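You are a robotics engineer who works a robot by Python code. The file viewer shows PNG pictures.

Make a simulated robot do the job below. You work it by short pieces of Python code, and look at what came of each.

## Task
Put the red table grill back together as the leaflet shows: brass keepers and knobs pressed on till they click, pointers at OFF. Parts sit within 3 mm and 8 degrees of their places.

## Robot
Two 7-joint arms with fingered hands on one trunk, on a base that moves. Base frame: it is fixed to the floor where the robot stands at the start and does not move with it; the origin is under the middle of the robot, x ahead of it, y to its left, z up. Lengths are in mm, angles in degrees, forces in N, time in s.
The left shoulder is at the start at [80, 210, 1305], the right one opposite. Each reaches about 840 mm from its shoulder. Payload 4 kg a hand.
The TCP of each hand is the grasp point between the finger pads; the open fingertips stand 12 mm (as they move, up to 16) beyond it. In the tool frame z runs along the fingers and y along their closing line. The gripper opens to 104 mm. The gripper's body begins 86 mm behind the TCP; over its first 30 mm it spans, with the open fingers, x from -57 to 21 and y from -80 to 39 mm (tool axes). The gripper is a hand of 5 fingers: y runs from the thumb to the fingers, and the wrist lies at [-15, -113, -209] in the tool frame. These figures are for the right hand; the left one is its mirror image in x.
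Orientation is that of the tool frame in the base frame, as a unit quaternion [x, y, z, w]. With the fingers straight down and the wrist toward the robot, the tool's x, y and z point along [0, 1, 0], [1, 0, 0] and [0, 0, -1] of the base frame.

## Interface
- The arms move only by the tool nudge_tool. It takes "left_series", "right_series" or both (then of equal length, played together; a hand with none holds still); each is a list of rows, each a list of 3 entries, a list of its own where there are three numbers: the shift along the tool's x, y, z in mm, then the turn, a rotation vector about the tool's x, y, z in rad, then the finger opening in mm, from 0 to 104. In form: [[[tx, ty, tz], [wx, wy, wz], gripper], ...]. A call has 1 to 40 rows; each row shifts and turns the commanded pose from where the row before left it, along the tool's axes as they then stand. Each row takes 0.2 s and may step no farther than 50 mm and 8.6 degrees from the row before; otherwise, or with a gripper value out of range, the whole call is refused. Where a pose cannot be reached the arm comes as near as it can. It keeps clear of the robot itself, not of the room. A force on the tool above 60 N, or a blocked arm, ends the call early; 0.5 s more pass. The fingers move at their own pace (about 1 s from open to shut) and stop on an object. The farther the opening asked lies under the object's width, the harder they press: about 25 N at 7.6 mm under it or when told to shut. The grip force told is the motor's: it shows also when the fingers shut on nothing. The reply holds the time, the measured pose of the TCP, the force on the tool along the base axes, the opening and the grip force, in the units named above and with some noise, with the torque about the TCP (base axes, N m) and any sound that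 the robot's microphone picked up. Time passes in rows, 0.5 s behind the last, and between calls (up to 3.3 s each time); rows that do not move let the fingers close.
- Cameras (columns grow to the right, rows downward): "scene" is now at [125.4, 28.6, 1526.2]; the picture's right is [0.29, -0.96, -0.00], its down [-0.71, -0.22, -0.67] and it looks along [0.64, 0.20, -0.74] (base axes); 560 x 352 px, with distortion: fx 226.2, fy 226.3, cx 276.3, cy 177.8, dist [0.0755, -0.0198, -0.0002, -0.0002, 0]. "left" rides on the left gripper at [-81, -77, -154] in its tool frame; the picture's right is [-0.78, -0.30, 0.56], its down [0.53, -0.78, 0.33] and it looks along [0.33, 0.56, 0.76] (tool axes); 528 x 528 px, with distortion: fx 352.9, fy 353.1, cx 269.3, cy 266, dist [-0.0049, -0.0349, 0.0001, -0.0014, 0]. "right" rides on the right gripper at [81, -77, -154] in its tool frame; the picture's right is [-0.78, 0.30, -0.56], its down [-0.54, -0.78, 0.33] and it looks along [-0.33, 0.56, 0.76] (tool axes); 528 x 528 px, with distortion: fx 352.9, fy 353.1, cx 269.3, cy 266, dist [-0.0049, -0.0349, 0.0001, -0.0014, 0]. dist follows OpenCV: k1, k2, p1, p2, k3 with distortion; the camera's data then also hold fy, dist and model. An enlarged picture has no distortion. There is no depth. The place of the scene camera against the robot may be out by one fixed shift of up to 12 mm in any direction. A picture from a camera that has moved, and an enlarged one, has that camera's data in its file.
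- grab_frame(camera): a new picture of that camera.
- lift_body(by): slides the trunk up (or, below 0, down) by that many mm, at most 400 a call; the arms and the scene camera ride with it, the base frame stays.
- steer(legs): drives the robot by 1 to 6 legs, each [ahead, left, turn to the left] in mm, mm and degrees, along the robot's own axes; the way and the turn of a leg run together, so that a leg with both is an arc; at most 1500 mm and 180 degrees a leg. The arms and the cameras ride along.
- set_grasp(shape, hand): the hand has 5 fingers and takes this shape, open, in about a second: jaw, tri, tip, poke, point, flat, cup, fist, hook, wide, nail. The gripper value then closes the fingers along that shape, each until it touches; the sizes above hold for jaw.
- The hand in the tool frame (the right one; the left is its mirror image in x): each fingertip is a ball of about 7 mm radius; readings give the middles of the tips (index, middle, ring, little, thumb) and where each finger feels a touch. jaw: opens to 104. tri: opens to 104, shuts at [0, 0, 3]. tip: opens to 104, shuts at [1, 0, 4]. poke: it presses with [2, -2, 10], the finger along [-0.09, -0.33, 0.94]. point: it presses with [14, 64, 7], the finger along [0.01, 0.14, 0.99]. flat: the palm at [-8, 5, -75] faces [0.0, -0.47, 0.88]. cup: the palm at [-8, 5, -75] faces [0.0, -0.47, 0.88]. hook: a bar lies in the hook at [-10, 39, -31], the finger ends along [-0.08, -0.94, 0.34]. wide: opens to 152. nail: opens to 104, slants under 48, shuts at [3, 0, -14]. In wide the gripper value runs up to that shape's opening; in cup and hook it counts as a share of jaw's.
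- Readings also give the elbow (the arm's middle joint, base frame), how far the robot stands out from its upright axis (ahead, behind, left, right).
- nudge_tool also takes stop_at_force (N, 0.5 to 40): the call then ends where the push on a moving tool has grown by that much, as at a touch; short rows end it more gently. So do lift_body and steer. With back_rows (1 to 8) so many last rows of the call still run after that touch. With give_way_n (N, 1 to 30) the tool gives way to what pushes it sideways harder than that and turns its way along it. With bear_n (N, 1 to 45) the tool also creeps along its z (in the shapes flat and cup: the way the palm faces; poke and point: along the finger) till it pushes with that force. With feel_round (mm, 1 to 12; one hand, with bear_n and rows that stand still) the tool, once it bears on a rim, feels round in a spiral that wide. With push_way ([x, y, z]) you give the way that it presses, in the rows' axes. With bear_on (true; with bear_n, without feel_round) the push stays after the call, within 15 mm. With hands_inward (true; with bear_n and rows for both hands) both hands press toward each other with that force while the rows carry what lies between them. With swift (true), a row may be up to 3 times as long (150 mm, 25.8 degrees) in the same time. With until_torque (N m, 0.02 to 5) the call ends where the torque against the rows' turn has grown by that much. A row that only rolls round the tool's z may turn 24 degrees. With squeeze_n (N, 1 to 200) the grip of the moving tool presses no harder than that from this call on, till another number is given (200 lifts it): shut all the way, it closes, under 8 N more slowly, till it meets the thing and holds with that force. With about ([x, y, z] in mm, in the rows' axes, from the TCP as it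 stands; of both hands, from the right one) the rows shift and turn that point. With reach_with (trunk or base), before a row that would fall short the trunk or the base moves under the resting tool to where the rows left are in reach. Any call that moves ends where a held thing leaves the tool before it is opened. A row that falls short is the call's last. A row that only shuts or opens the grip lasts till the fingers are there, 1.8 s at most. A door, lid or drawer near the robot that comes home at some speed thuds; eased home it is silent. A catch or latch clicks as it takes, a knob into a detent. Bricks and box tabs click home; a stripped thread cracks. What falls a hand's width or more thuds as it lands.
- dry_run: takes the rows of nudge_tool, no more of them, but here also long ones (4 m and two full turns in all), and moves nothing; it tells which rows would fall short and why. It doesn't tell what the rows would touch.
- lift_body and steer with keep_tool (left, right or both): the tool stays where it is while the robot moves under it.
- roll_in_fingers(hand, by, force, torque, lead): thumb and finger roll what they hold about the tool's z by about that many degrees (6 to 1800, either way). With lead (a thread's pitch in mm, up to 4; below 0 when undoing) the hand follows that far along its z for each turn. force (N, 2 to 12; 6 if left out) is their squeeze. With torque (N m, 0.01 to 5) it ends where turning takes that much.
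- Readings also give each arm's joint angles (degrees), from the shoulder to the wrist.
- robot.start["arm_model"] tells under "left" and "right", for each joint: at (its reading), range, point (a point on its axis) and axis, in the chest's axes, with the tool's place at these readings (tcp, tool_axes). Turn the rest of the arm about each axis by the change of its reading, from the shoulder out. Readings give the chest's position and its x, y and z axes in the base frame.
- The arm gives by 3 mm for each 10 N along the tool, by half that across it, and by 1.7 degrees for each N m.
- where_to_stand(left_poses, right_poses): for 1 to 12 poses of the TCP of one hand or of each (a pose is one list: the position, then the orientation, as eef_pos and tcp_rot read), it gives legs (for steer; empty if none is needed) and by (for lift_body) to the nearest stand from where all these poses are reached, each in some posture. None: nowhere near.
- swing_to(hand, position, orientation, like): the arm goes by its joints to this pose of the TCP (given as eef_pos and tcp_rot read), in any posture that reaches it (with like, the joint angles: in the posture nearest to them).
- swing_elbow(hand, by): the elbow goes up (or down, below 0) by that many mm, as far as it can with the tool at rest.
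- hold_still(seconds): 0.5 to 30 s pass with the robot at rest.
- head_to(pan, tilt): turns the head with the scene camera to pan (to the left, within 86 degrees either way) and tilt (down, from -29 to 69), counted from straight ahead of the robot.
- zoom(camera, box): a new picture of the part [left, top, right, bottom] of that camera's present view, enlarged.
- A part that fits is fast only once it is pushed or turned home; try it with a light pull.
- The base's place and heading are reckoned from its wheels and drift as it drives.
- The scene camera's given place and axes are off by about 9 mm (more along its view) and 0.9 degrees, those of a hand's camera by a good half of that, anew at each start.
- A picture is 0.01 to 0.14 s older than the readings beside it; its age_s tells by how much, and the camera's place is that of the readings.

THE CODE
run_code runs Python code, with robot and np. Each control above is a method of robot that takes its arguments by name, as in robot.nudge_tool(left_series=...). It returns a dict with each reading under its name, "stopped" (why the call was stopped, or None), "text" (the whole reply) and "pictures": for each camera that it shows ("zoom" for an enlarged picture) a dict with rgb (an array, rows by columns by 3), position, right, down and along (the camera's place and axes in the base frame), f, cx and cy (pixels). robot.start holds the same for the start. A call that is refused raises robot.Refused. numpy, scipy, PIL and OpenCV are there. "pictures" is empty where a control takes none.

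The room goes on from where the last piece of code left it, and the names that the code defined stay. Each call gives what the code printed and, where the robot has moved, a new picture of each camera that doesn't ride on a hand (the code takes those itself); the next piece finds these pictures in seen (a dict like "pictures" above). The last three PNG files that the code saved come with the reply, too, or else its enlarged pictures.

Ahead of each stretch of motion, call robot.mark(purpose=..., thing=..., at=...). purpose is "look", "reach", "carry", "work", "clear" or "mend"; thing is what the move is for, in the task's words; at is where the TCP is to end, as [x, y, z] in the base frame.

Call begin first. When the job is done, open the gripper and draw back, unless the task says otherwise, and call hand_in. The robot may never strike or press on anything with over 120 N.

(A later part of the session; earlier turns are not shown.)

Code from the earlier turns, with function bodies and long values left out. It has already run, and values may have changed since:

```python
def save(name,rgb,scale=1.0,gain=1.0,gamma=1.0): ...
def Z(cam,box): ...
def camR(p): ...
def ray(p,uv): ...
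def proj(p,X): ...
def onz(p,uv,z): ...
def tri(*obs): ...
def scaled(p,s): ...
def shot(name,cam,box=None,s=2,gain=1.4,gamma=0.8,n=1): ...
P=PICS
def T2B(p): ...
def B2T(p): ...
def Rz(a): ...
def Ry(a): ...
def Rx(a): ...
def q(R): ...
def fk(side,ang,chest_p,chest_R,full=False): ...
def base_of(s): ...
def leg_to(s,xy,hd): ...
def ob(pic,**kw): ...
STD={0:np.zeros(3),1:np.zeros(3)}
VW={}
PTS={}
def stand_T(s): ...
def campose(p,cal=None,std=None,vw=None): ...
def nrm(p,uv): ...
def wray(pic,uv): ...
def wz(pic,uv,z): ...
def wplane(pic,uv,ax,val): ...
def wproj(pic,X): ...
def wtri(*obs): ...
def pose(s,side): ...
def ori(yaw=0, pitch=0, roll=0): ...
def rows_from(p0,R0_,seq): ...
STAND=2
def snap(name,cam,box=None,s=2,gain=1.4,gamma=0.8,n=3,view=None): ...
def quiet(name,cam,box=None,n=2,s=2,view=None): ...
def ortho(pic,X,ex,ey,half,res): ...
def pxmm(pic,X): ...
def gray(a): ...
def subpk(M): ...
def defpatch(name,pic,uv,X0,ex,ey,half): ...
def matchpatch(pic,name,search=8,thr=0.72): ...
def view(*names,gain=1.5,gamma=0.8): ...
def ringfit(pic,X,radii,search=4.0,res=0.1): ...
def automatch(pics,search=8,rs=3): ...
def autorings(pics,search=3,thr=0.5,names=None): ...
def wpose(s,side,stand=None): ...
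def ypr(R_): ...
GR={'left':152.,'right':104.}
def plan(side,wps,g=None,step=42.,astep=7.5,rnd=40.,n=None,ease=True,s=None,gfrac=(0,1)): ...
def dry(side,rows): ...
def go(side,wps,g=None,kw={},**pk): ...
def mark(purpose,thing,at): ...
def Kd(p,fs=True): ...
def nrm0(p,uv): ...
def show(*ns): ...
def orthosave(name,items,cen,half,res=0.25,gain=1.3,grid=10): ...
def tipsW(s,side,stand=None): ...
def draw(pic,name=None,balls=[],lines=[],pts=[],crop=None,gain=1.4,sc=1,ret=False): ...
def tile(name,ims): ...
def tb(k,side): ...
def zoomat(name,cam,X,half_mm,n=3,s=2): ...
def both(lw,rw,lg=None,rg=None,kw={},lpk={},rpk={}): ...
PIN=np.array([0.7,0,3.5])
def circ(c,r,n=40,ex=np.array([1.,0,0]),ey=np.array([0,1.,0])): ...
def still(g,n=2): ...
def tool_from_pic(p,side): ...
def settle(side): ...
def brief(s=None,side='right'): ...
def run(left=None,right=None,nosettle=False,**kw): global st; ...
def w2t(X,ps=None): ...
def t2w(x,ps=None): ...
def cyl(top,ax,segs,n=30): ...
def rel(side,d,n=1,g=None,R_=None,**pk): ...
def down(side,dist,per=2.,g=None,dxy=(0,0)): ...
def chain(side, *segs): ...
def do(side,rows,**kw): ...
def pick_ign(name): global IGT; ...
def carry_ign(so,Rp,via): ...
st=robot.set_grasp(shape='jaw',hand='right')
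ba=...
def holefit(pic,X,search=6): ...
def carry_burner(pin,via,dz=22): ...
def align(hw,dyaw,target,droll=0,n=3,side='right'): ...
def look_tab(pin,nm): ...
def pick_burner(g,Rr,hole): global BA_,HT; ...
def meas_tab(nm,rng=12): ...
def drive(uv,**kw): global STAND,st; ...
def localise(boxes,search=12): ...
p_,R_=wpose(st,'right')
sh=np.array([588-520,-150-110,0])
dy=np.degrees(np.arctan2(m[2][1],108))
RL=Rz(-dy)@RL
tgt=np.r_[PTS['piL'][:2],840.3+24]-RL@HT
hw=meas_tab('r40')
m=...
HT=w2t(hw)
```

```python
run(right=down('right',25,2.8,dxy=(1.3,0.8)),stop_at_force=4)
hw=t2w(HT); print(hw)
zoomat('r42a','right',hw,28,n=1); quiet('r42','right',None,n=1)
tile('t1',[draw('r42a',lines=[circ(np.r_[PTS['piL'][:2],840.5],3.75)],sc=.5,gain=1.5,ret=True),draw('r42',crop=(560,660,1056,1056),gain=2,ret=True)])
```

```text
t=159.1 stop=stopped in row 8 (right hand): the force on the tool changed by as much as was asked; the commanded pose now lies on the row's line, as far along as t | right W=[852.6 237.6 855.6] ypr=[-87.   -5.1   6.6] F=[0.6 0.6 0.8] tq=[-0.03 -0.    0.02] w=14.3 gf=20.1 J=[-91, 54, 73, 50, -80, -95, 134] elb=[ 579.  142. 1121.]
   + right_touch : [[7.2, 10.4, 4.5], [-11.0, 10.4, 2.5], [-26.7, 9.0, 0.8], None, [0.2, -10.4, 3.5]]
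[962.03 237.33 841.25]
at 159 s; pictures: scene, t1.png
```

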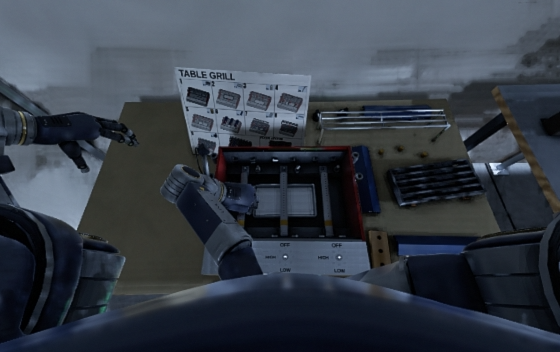

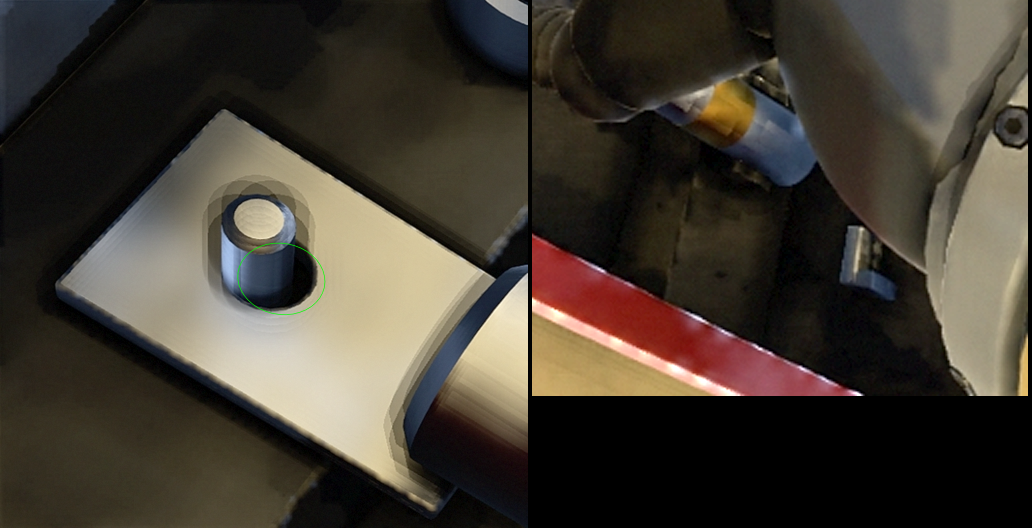

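```python
p_,R_=wpose(st,'right')
mark('clear','third burner (step 4)',(880,60,1000))
do('right',chain('right',('still',36,2),([p_+[0,0,115],((880,80,1000),ori(-45,0,0))],dict(step=42))),squeeze_n=200,nosettle=True)
RK=ori(65,0,-30)
def lean_of(R_): l_=-R_[:,2].copy(); l_[2]=0; return l_/np.linalg.norm(l_)
def ktcp(name,R_,z=771.8): return np.r_[PTS[name][:2],z]-R_@PIN-0.8*lean_of(R_)
mark('reach','first brass keeper (step 5)',ktcp('k1',RK))
st=robot.set_grasp(shape='tip',hand='right'); GR['right']=104; settle('right')
go('right',[((960,-120,1000),ori(20,0,-15)),((1040,-250,920),RK),(ktcp('k1',RK)+[-8,0,70],RK),(ktcp('k1',RK)+[0,0,22],RK)],g=24,gfrac=(0,.6))
quiet('r43','right',None,n=1); quiet('r43a','right',[170,250,330,410],n=1); quiet('s43','scene',[205,140,375,250])
KS=[(0,5),(1,6),(16,6)]
tile('t1',[draw('r43',sc=.6,ret=True,gain=1.1),draw('r43a',lines=cyl(PTS['k1'],[0,0,1],KS),balls=tb('r43a','right'),sc=.6,gain=1.1,ret=True)]); view('s43',gain=1.6)
```

```text
t=163.1 stop= | right W=[ 876.4   81.6 1000.8] ypr=[-45.1   0.3   0.1] F=[ 0.1 -0.  -0.6] tq=[-0.04 -0.05  0.01] w=34.6 gf=0.0 J=[-107, 40, 72, 108, -76, -96, 55] elb=[ 530.   77. 1069.]
t=168.5 stop= | right W=[1068.1 -261.2  796.6] ypr=[ 64.9  -0.1 -30.2] F=[-0.1  0.2  0.2] tq=[ 0.   -0.02  0.  ] w=23.1 gf=0.1 J=[4, 32, 58, 55, 20, -74, -139] elb=[ 757.  -88. 1043.]
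at 168 s; pictures: scene, t1.png, s43.png
```

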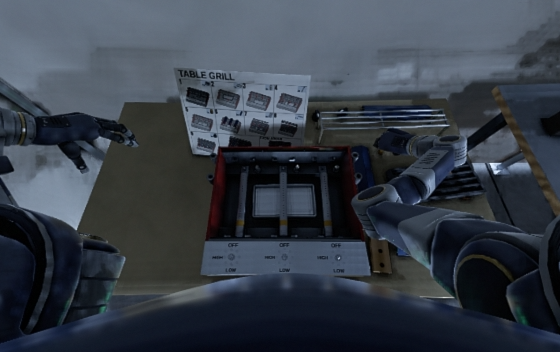

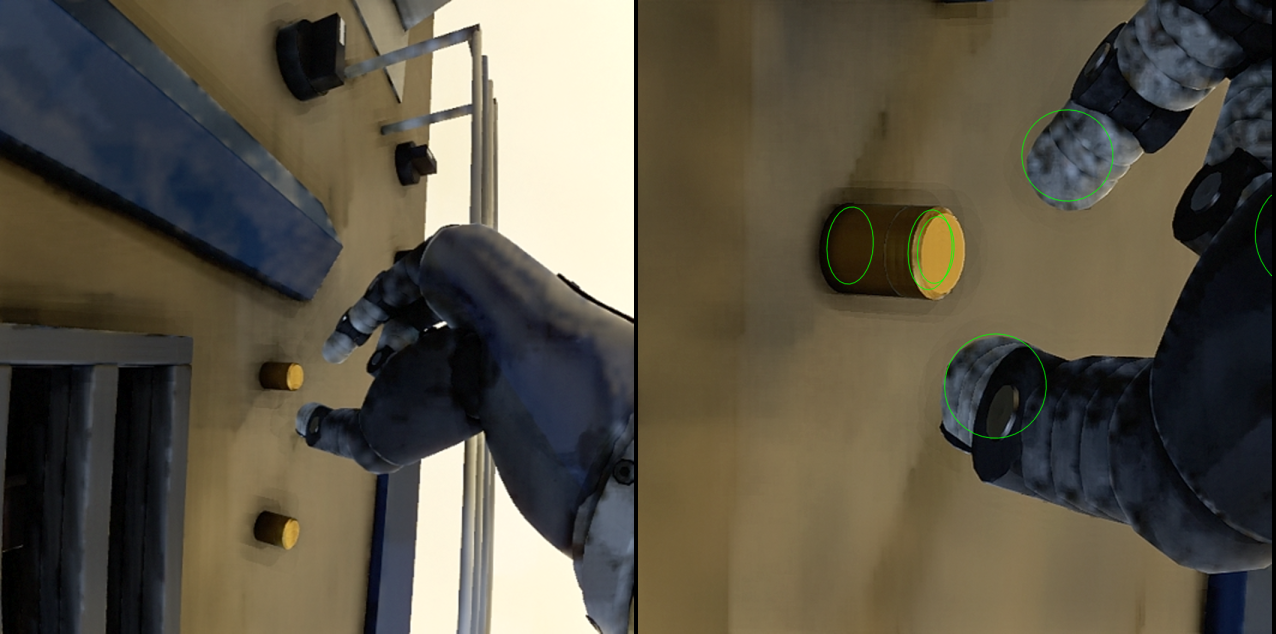

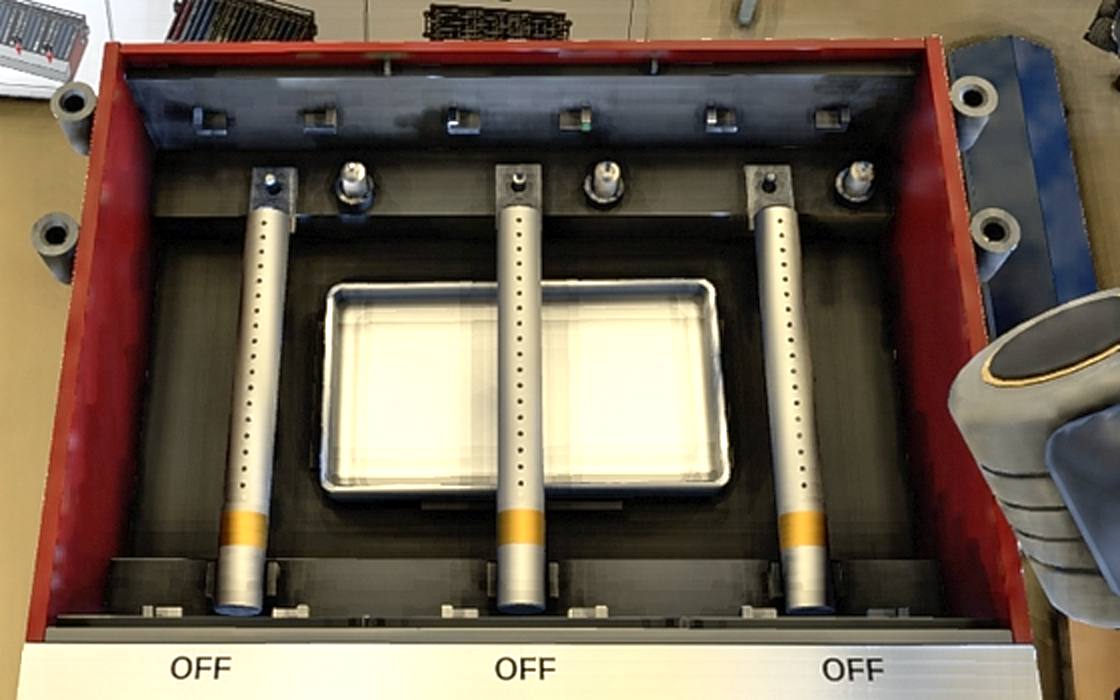

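```python
ob('r43a',k1=(506,423)); ob('r43',k1=(296/.6,377/.6),k2=(290/.6,533/.6),t2rB=(342/.6,247/.6)); automatch(['s43'],3); autorings(['s43'],2)
ba(False); show('k1','k2','k3'); print(VW[P['r43']['view']],STD[STAND])
KS=[(0,6),(1,7),(16.3,7)]
def pick_keeper(name,R_,z=771.8):
    global KT
    run(right=chain('right',([(ktcp(name,R_,z),R_)],dict(n=4)),('still',0,3)),squeeze_n=16)
    print(np.array(st['right_fingertips'])[[0,4]]); quiet('rg','right',[190,250,350,410],n=1)
    KT=w2t(PTS[name]); print('top in hand',KT,'lean offset',(PTS[name]-wpose(st,'right')[0])@lean_of(R_))
    draw('rg',lines=cyl(PTS[name],[0,0,1],KS),balls=tb('rg','right'),crop=(200,200,850,700),gain=1.2)
pick_keeper('k1',RK)
```

```text
rms 0.55 n 526
k1 [1068.1  -260.72  777.17] +- [0.76 0.68 0.64]
k2 [1079.01 -334.44  776.91] +- [0.83 0.74 0.67]
k3 [1051.77 -409.49  777.05] +- [0.9  0.77 0.68]
[-0.48 -0.16  0.39  0.   -0.01 -0.  ] [-0.73 -4.11 -0.48]
t=171.2 stop= | right W=[1068.2 -260.3  775.4] ypr=[ 64.9   0.5 -29.8] F=[-0.2 -0.1  0. ] tq=[ 0.03 -0.01 -0.01] w=8.6 gf=7.3 J=[7, 33, 58, 49, 20, -71, -142] elb=[ 760.  -96. 1046.]
   + right_touch : [[0.2, 6.8, 2.9], None, None, None, [-0.6, -6.5, 3.0]]
[[  1.5  12.1   4.6]
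 [ -0.5 -11.2   2.8]]
top in hand [-1.02 -0.41 -1.51] lean offset -0.13515211272727187
at 171 s; pictures: scene, rg.png
```

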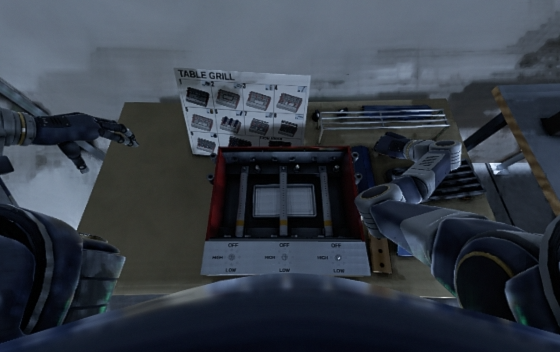

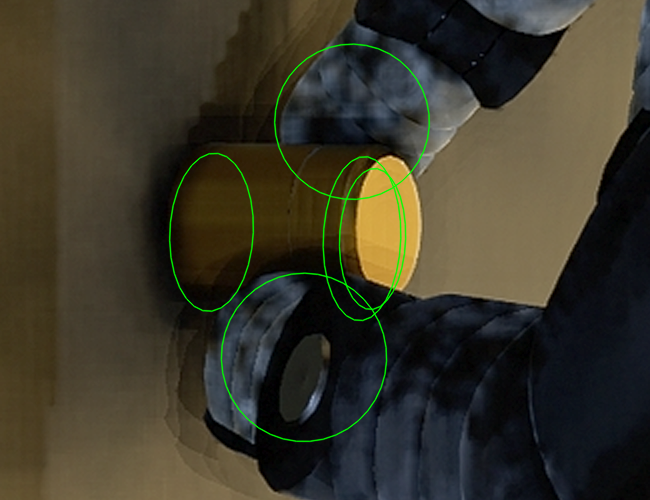

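```python
RPk=ori(85,0,-30)
def kb_from_touch(R_):
    tc=st['right_touch']; mid=(np.array(tc[0])+np.array(tc[4]))/2; m=t2w(mid); return w2t(np.r_[m[:2],761.0])
KB=kb_from_touch(RK)+RK.T@(0.6*lean_of(RK)+0.4*RK[:,1]); print(KB)
def carry_keeper(pin,via):
    p_,R_=wpose(st,'right'); tgt=np.r_[PTS[pin][:2],857.0]-RPk@KB
    mark('carry','brass keeper (step 5)',tgt-[0,0,16])
    do('right',chain('right',([p_+[-2,0,25]],dict(n=2,ease=False)),([(p_+[-20,0,110],R_)]+via+[(tgt+[-25,0,115],RPk),(tgt+[-4,0,45],RPk),(tgt,RPk)],{})))
def look_keeper(pin,nm='rk'):
    quiet(nm,'right',[190,260,330,400],n=1); b_=t2w(KB); print('bottom',b_,'pin',PTS[pin])
    pn=PTS[pin]; draw(nm,lines=cyl(b_+[0,0,16.3],[0,0,1],KS)+cyl(pn,[0,0,1],[(0,2),(1,3),(12.7,3)]),crop=(50,200,850,750),gain=2)
carry_keeper('piL',[((980,-150,985),ori(75,0,-30))]); look_keeper('piL')
```

```text
[ 6.23  0.45 12.97]
t=173.7 stop=stopped in row 11 (right hand): the held thing left the tool; the commanded pose is now the measured one | right W=[ 977.8 -129.   982.7] ypr=[ 75.3  -0.7 -30.2] F=[ 0.5  1.  -0.3] tq=[-0.01 -0.01 -0.03] w=0.1 gf=6.4 J=[-28, 18, 60, 110, 29, -104, -108] elb=[ 671.  -44. 1016.]
   + heard : thud
bottom [ 979.   -129.02  968.39] pin [960.9  237.21 853.14]
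at 174 s; pictures: scene, rk.png
```

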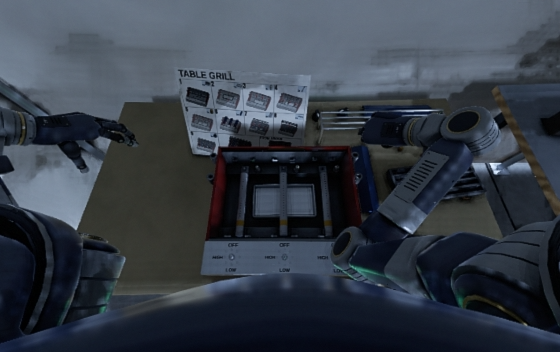

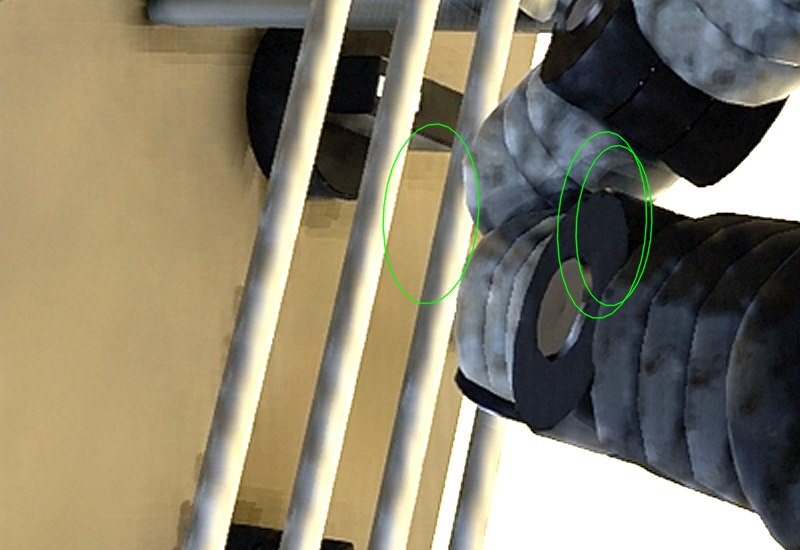

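```python
quiet('r44','right',None,n=2); quiet('s44','scene',[295,95,465,215],n=2); quiet('l44','left',None,n=1)
view('r44',gain=1.2); view('s44',gain=1.8)
```

```text
at 174 s; pictures: r44.png, s44.png
```

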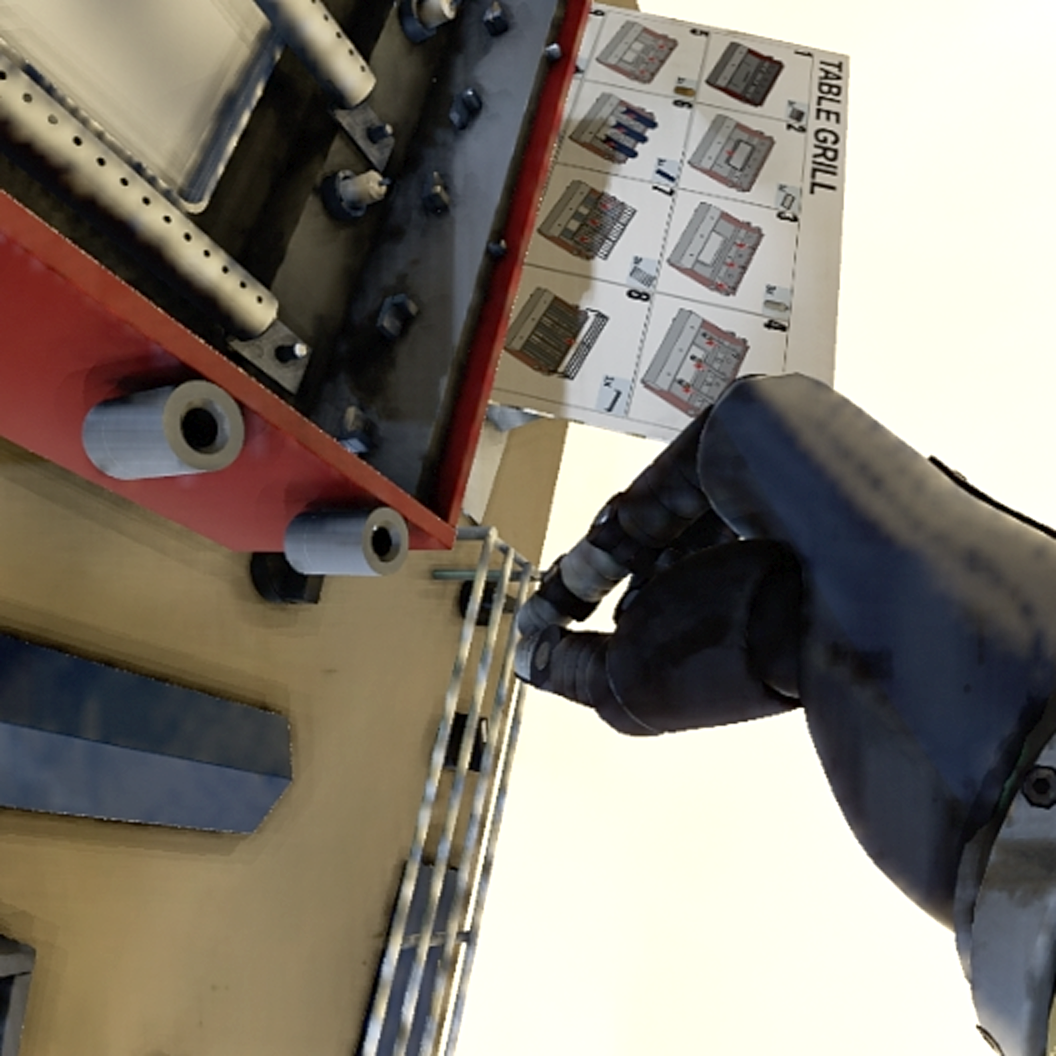

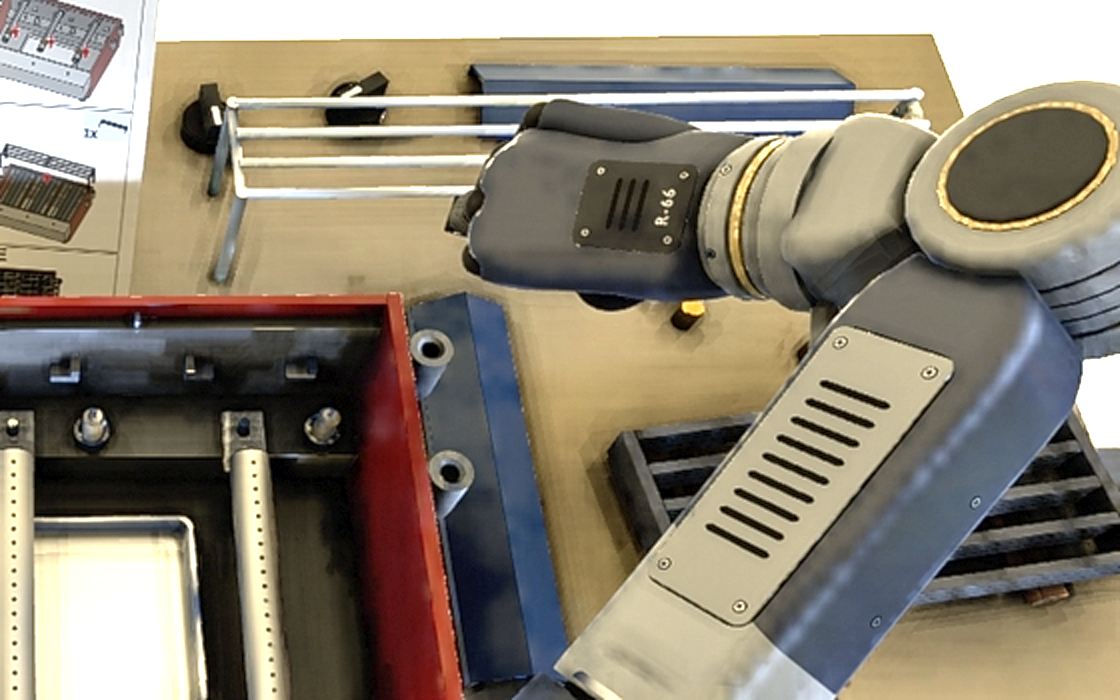

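```python
quiet('s44b','scene',None,n=2,s=2.5); quiet('l44','left',None,n=2)
view('s44b',gain=1.3); view('l44',gain=1.3)
```

```text
at 174 s; pictures: s44b.png, l44.png
```

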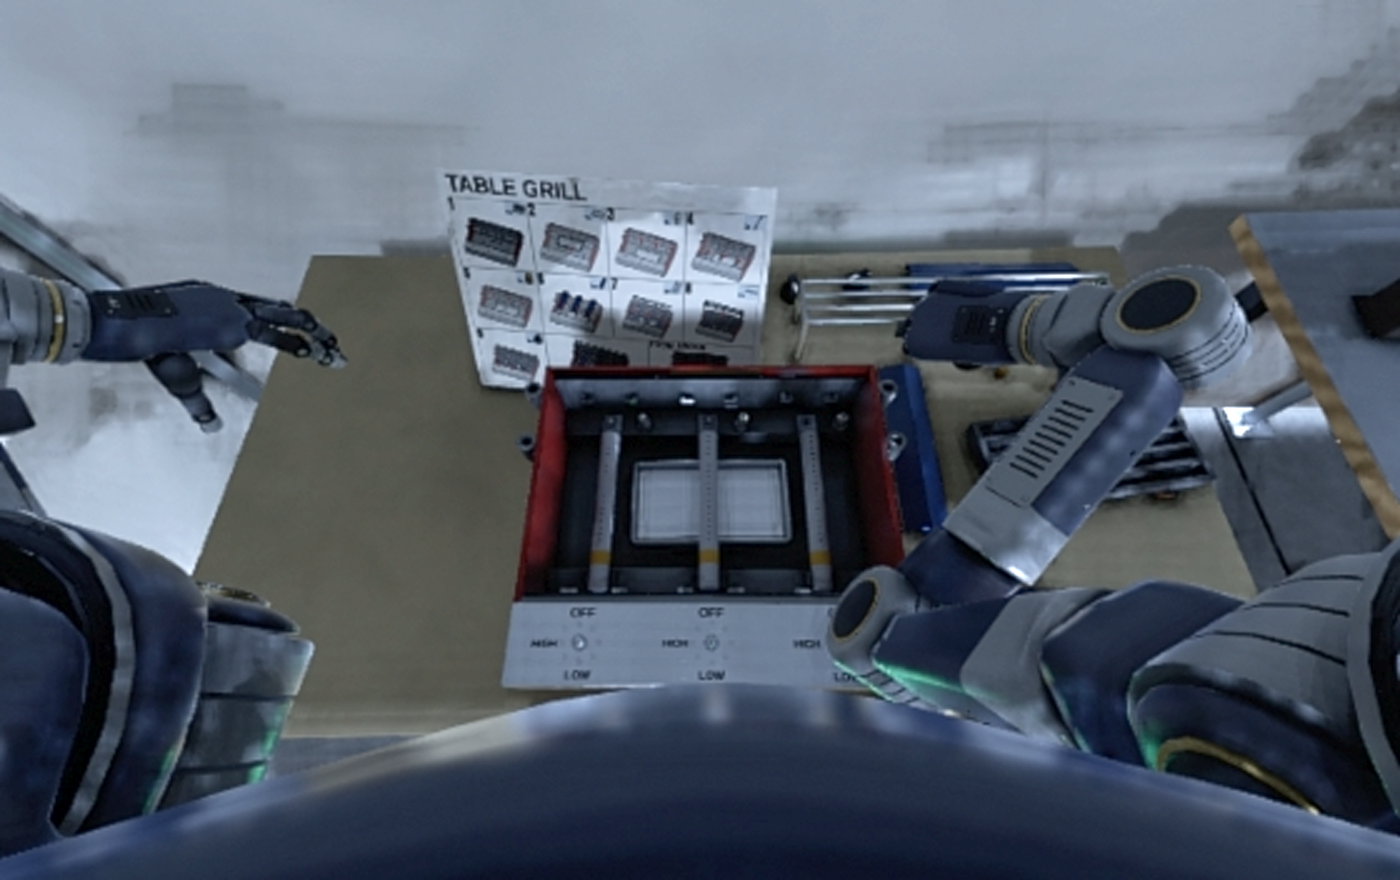

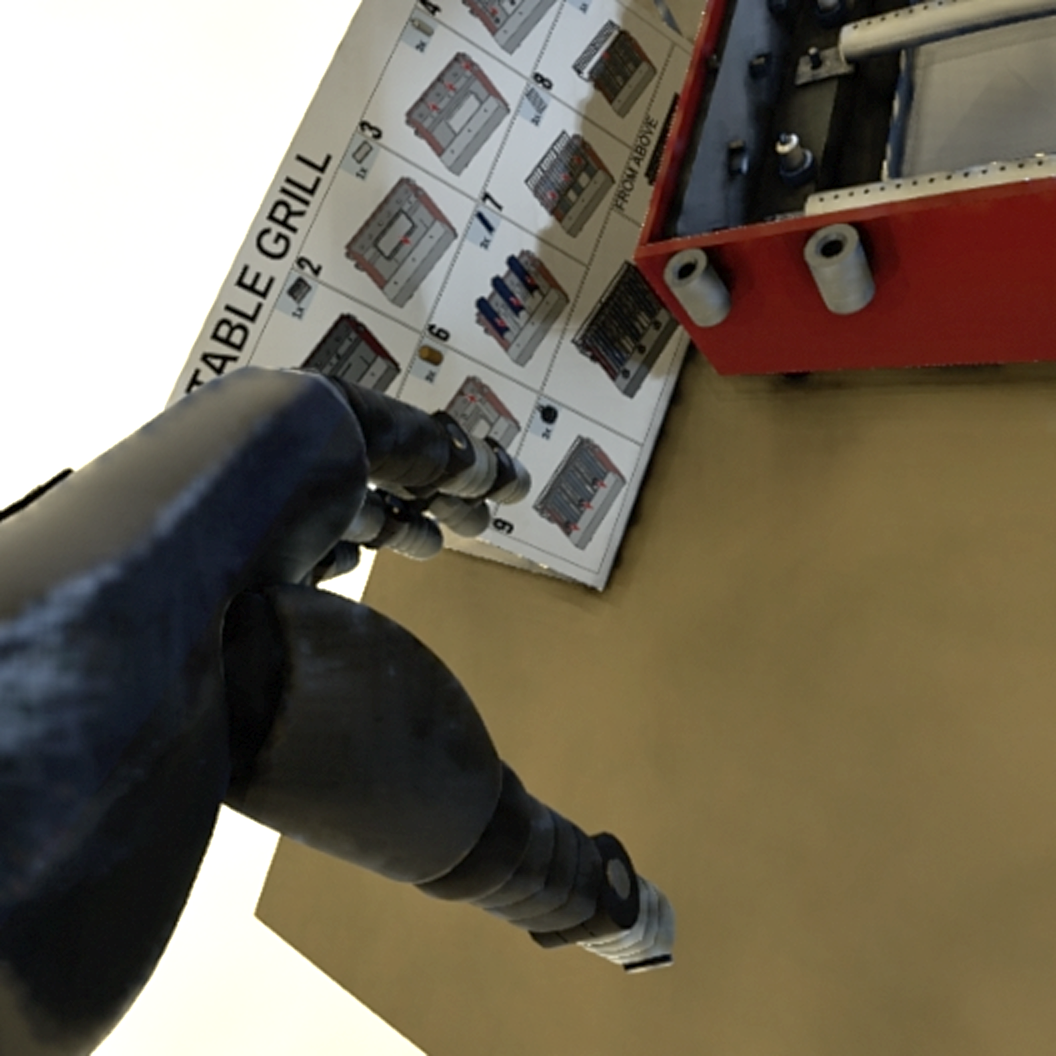

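```python
mark('mend','fallen brass keeper: look under the grill',(815,-330,805))
RLk=ori(88,0,-36)
go('right',[((880,-270,930),ori(82,0,-33)),((815,-330,805),RLk)],g=30,kw=dict(squeeze_n=200))
quiet('r45','right',None,n=2); quiet('s45','scene',[295,95,465,215],n=2)
view('r45',gain=1.6); view('s45',gain=1.8)
```

```text
t=177.7 stop= | right W=[ 814.2 -329.9  803.2] ypr=[ 88.   -0.1 -36.1] F=[0.3 0.  0.3] tq=[ 0.01 -0.03 -0.01] w=32.5 gf=0.0 J=[65, 15, 13, 67, 38, -110, -173] elb=[ 630. -147. 1011.]
at 178 s; pictures: scene, r45.png, s45.png
```

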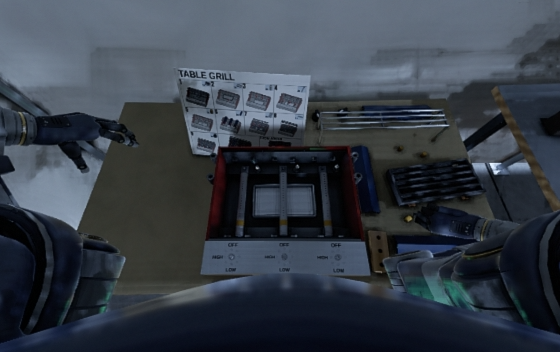

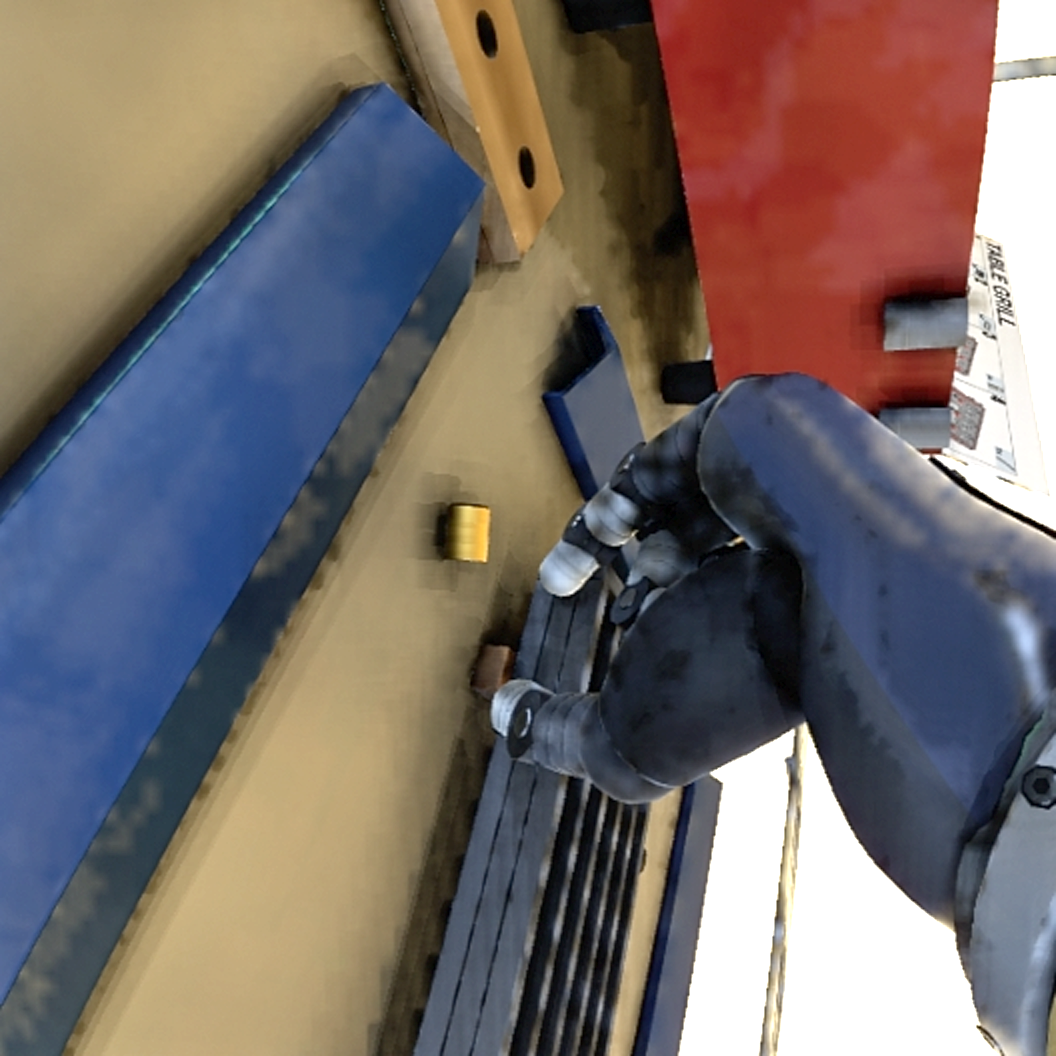

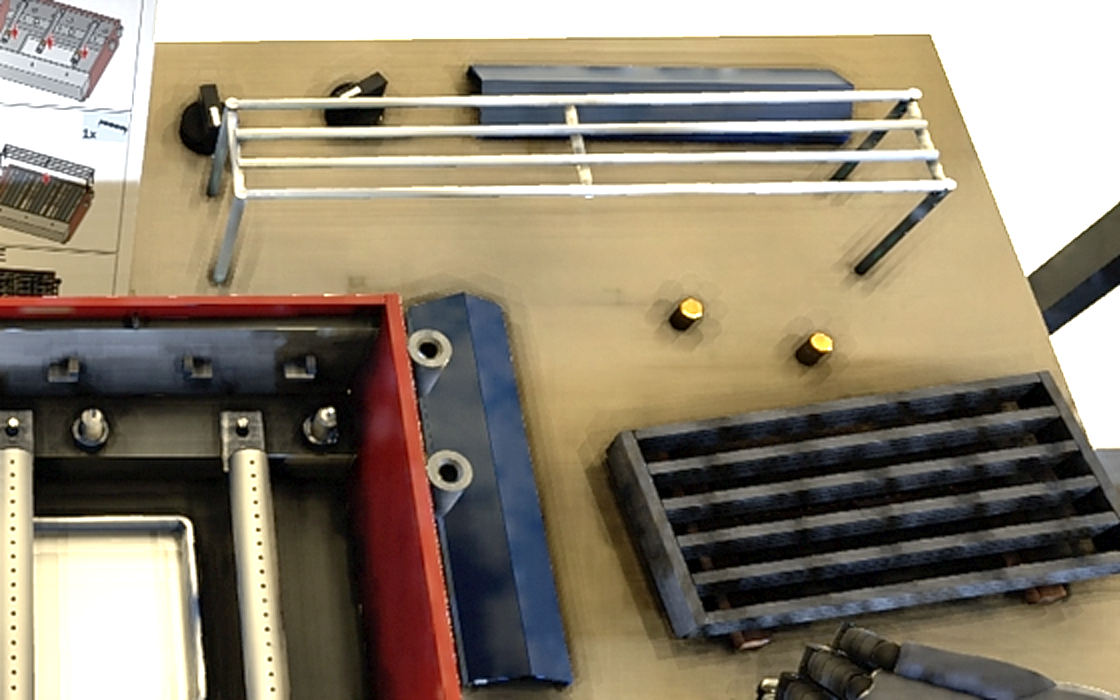

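```python
kw_=wz('r45',(467,532),768); print(kw_)
zoomat('r45a','right',kw_,22,n=2); zoomat('s45a','scene',kw_,30,n=3)
tile('t1',[draw('r45a',sc=.6,gain=1.2,ret=True),draw('s45a',gain=1.4,crop=(260,0,860,700),ret=True)])
orthosave('o1',[('r45a',768),('s45a',768)],(round(kw_[0]),round(kw_[1])),(25,25),res=0.1,gain=1.3)
```

```text
[ 807.85 -301.2   768.  ]
o1: tile 501 px wide; u=808+(250-row)*0.1, v=-301+(250-col)*0.1
at 178 s; pictures: t1.png, o1.png
```

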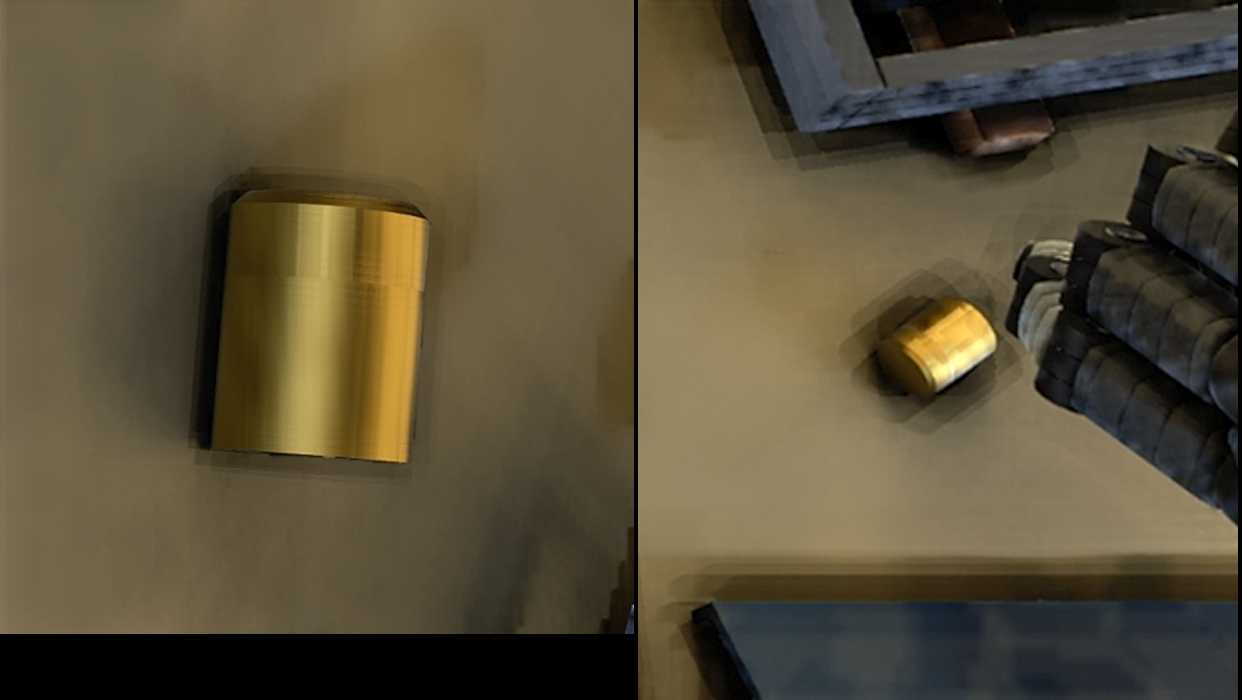

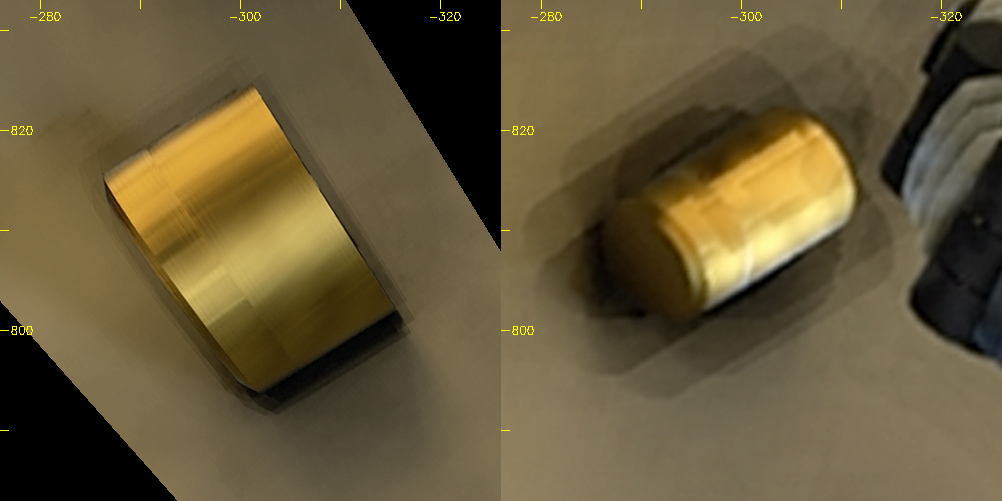

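```python
RF=ori(31.5,0,-40); kp=np.array([810.6,-297.8,768.0])
mark('mend','fallen brass keeper: pinch it',kp-RF@PIN)
go('right',[((812,-312,812),ori(55,0,-38)),(kp-RF@PIN+[0,0,18],RF)],g=26)
quiet('r46','right',[170,250,330,410],n=1)
a_=np.array([np.cos(np.radians(121.5)),np.sin(np.radians(121.5)),0])
draw('r46',lines=cyl(np.array([811.7,-299.5,768])+9*a_,a_,[(0,6),(1,7),(18,7)]),balls=tb('r46','right'),sc=.7,gain=1.1)
```

```text
t=180.2 stop= | right W=[ 810.5 -293.8  791. ] ypr=[ 31.4  -0.1 -39.9] F=[ 0.4 -0.1  0.1] tq=[-0.03  0.01 -0.01] w=25.6 gf=0.0 J=[63, -23, 6, 94, 58, -55, -141] elb=[ 540.   22. 1035.]
at 180 s; pictures: scene, r46.png
```

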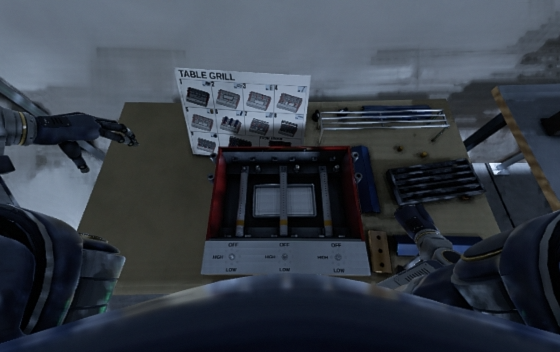

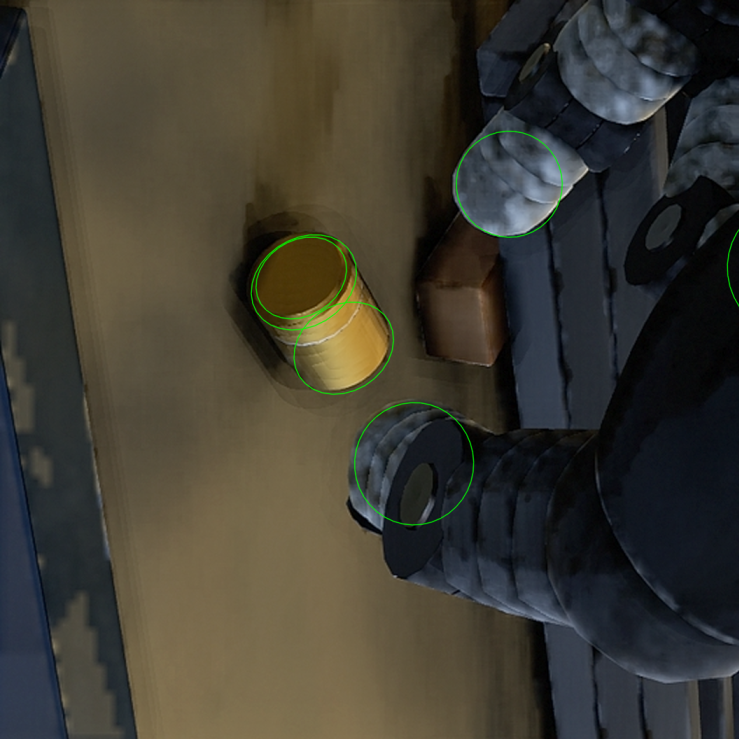

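```python
tg=kp-RF@PIN; p_,_=wpose(st,'right')
run(right=plan('right',[(np.r_[tg[:2],p_[2]-12],RF)],n=2,ease=False,g=22)+down('right',12,2,g=22),stop_at_force=2.5)
print(tipsW(st,'right')[[0,4]])
run(right=still(0,4),squeeze_n=5); print(tipsW(st,'right')[[0,4]])
quiet('r47','right',[170,250,330,410],n=1)
draw('r47',lines=cyl(np.array([811.7,-299.5,768])+9*a_,a_,[(0,6),(1,7),(18,7)]),balls=tb('r47','right'),sc=.6,gain=1.3)
```

```text
t=182.4 stop=stopped in row 8 (right hand): the force on the tool changed by as much as was asked; the commanded pose now lies on the row's line, as far along as t | right W=[ 808.  -296.9  771.8] ypr=[ 31.4  -0.1 -39.9] F=[-0.4  0.5  0.9] tq=[-0.01  0.02  0.02] w=21.3 gf=0.1 J=[62, -21, 6, 90, 60, -54, -145] elb=[ 545.   19. 1031.]
   + right_touch : [None, None, None, None, [2.6, -22.9, 12.2]]
[[ 825.02 -290.21  768.74]
 [ 792.76 -308.37  769.95]]
t=183.7 stop= | right W=[ 808.4 -297.   771.9] ypr=[ 31.4  -0.1 -40. ] F=[0.  0.2 1. ] tq=[-0.03 -0.04 -0.05] w=9.2 gf=3.0 J=[62, -21, 6, 90, 60, -54, -145] elb=[ 545.   19. 1031.]
   + right_touch : [[2.2, 9.4, 6.6], None, None, None, [1.3, -6.7, 4.3]]
[[ 819.35 -292.42  768.33]
 [ 799.   -304.94  769.49]]
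at 184 s; pictures: scene, r47.png
```

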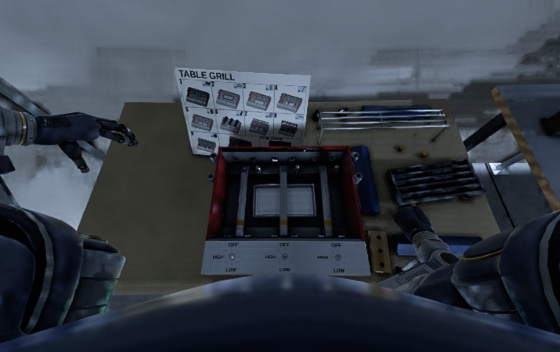

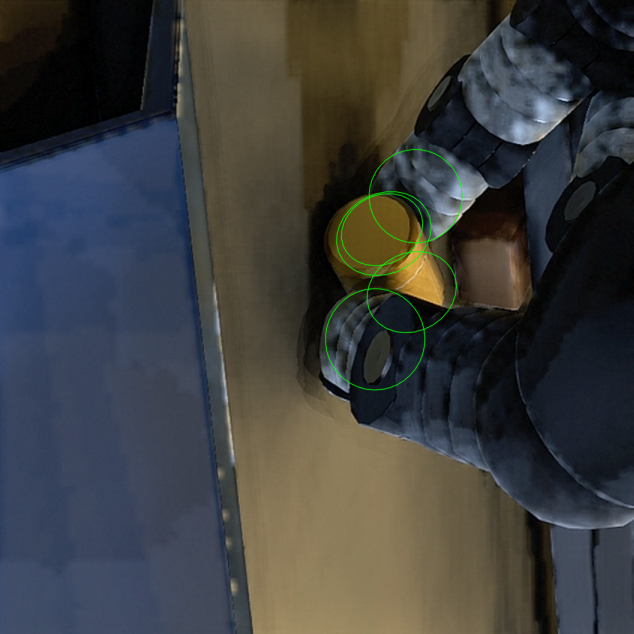

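```python
mark('mend','fallen brass keeper: stand it up',(808,-303,776))
pv=np.array([1.7,1.3,5.0]); p0,Rr0=wpose(st,'right'); c0=t2w(pv); print(c0)
seq=[]; N=13
for i in range(1,N+1):
    f=i/N; f2=np.clip((i-0.5)/(N-0.5),0,1); Ri=ori(31.5-31.5*f2,0,-40+82*f2); ci=c0+np.array([-2*f,-3*f,8*min(1,i/2.)])
    seq.append((ci-Ri@pv,Ri,0))
rows=rows_from(p0,Rr0,seq); print(dry('right',rows))
do('right',rows,squeeze_n=5)
quiet('r48','right',[170,250,330,410],n=1); zoomat('s48','scene',c0,40,n=1)
tile('t1',[draw('r48',sc=.6,gain=1.3,ret=True),draw('s48',sc=.8,gain=1.5,ret=True)])
```

```text
[ 810.52 -297.91  766.98]
every row is in reach
t=186.8 stop= | right W=[ 807.4 -307.6  775.4] ypr=[ 0.1 -0.1 42. ] F=[1.3 0.8 0.6] tq=[-0.01 -0.03  0.02] w=9.2 gf=3.2 J=[68, 21, 13, 47, 40, -99, -70] elb=[ 639. -175. 1021.]
   + right_touch : [[2.1, 7.0, 4.1], None, None, None, [2.2, -5.8, 4.2]]
at 187 s; pictures: scene, t1.png
```

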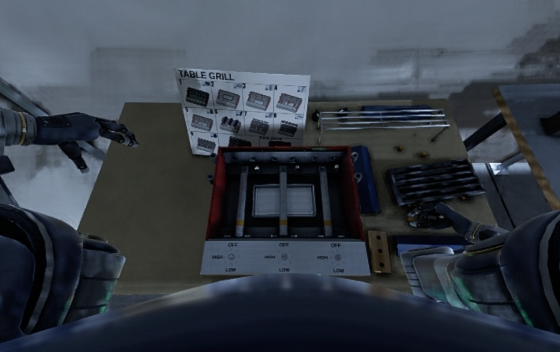

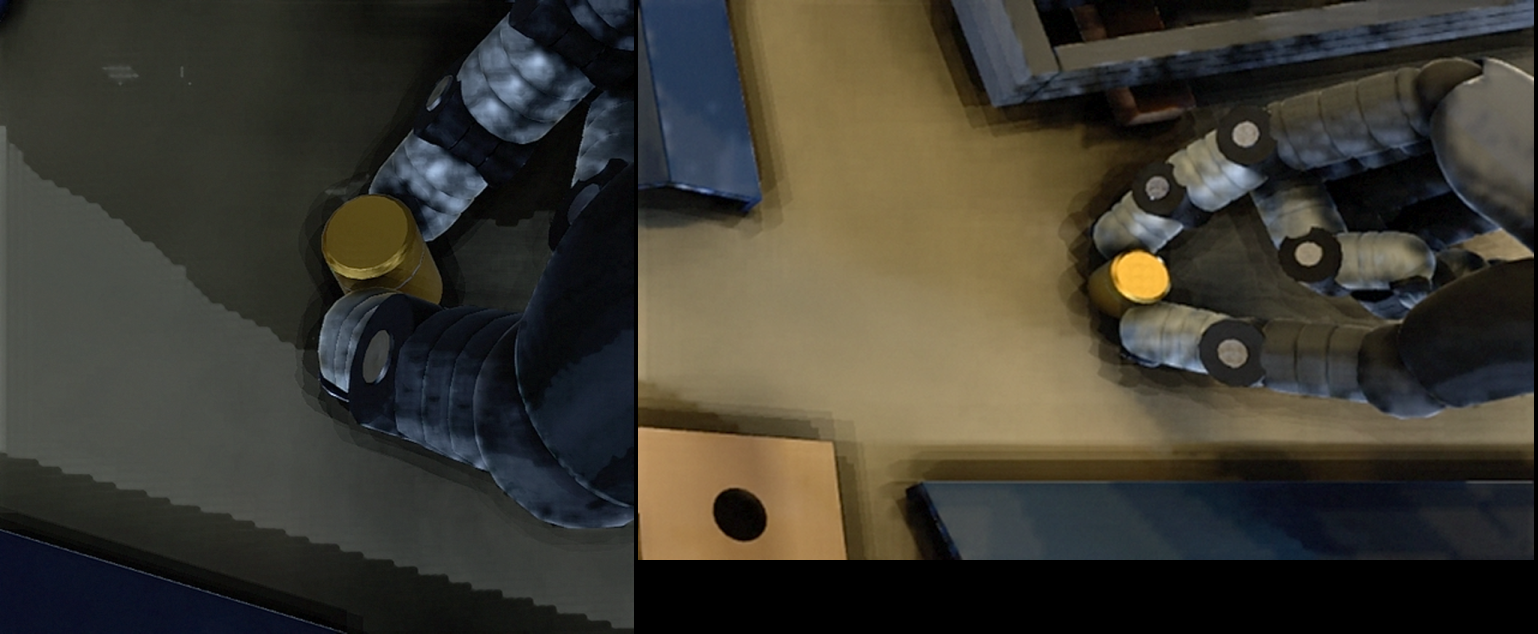

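```python
run(right=down('right',7,1.4),stop_at_force=1.8)
p_,R_=wpose(st,'right')
RT3=ori(-20,0,12)
run(right=chain('right',('still',30,2),([p_+[0,-6,22],(p_+[0,0,60],ori(-12,0,22))],dict(step=22))),squeeze_n=200,nosettle=True)
st=robot.set_grasp(shape='tri',hand='right'); GR['right']=104; settle('right'); print(np.array(st['right_fingertips']),st['right_grip_width'])
quiet('r49','right',None,n=1); zoomat('s49','scene',c0,60,n=1)
tile('t1',[draw('r49',sc=.6,gain=1.3,ret=True),draw('s49',sc=.8,gain=1.5,ret=True)])
```

```text
t=188.4 stop=stopped in row 5 (right hand): the force on the tool changed by as much as was asked; the commanded pose now lies on the row's line, as far along as t | right W=[ 808.8 -306.3  772.3] ypr=[ 0.2 -0.1 41.8] F=[ 0.1 -0.6  0.5] tq=[0.01 0.03 0.  ] w=9.2 gf=2.9 J=[68, 21, 13, 46, 40, -98, -71] elb=[ 642. -178. 1018.]
   + right_touch : [[1.3, 7.3, 5.1], None, None, None, [0.6, -6.8, 4.5]]
t=191.5 stop= | right W=[ 808.1 -305.8  833.4] ypr=[-11.7   0.4  22.3] F=[ 0.4  0.5 -0.1] tq=[ 0.03  0.   -0.01] w=27.8 gf=0.0 J=[62, 1, 13, 88, 42, -89, -56] elb=[ 602.  -86. 1003.]
[[  7.7  57.5   3. ]
 [ -8.8  52.5   3.9]
 [-25.5  -6.8 -55.8]
 [-36.   -7.7 -62.4]
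 [  0.1 -59.6   0.4]] 92.1
at 193 s; pictures: scene, t1.png
```

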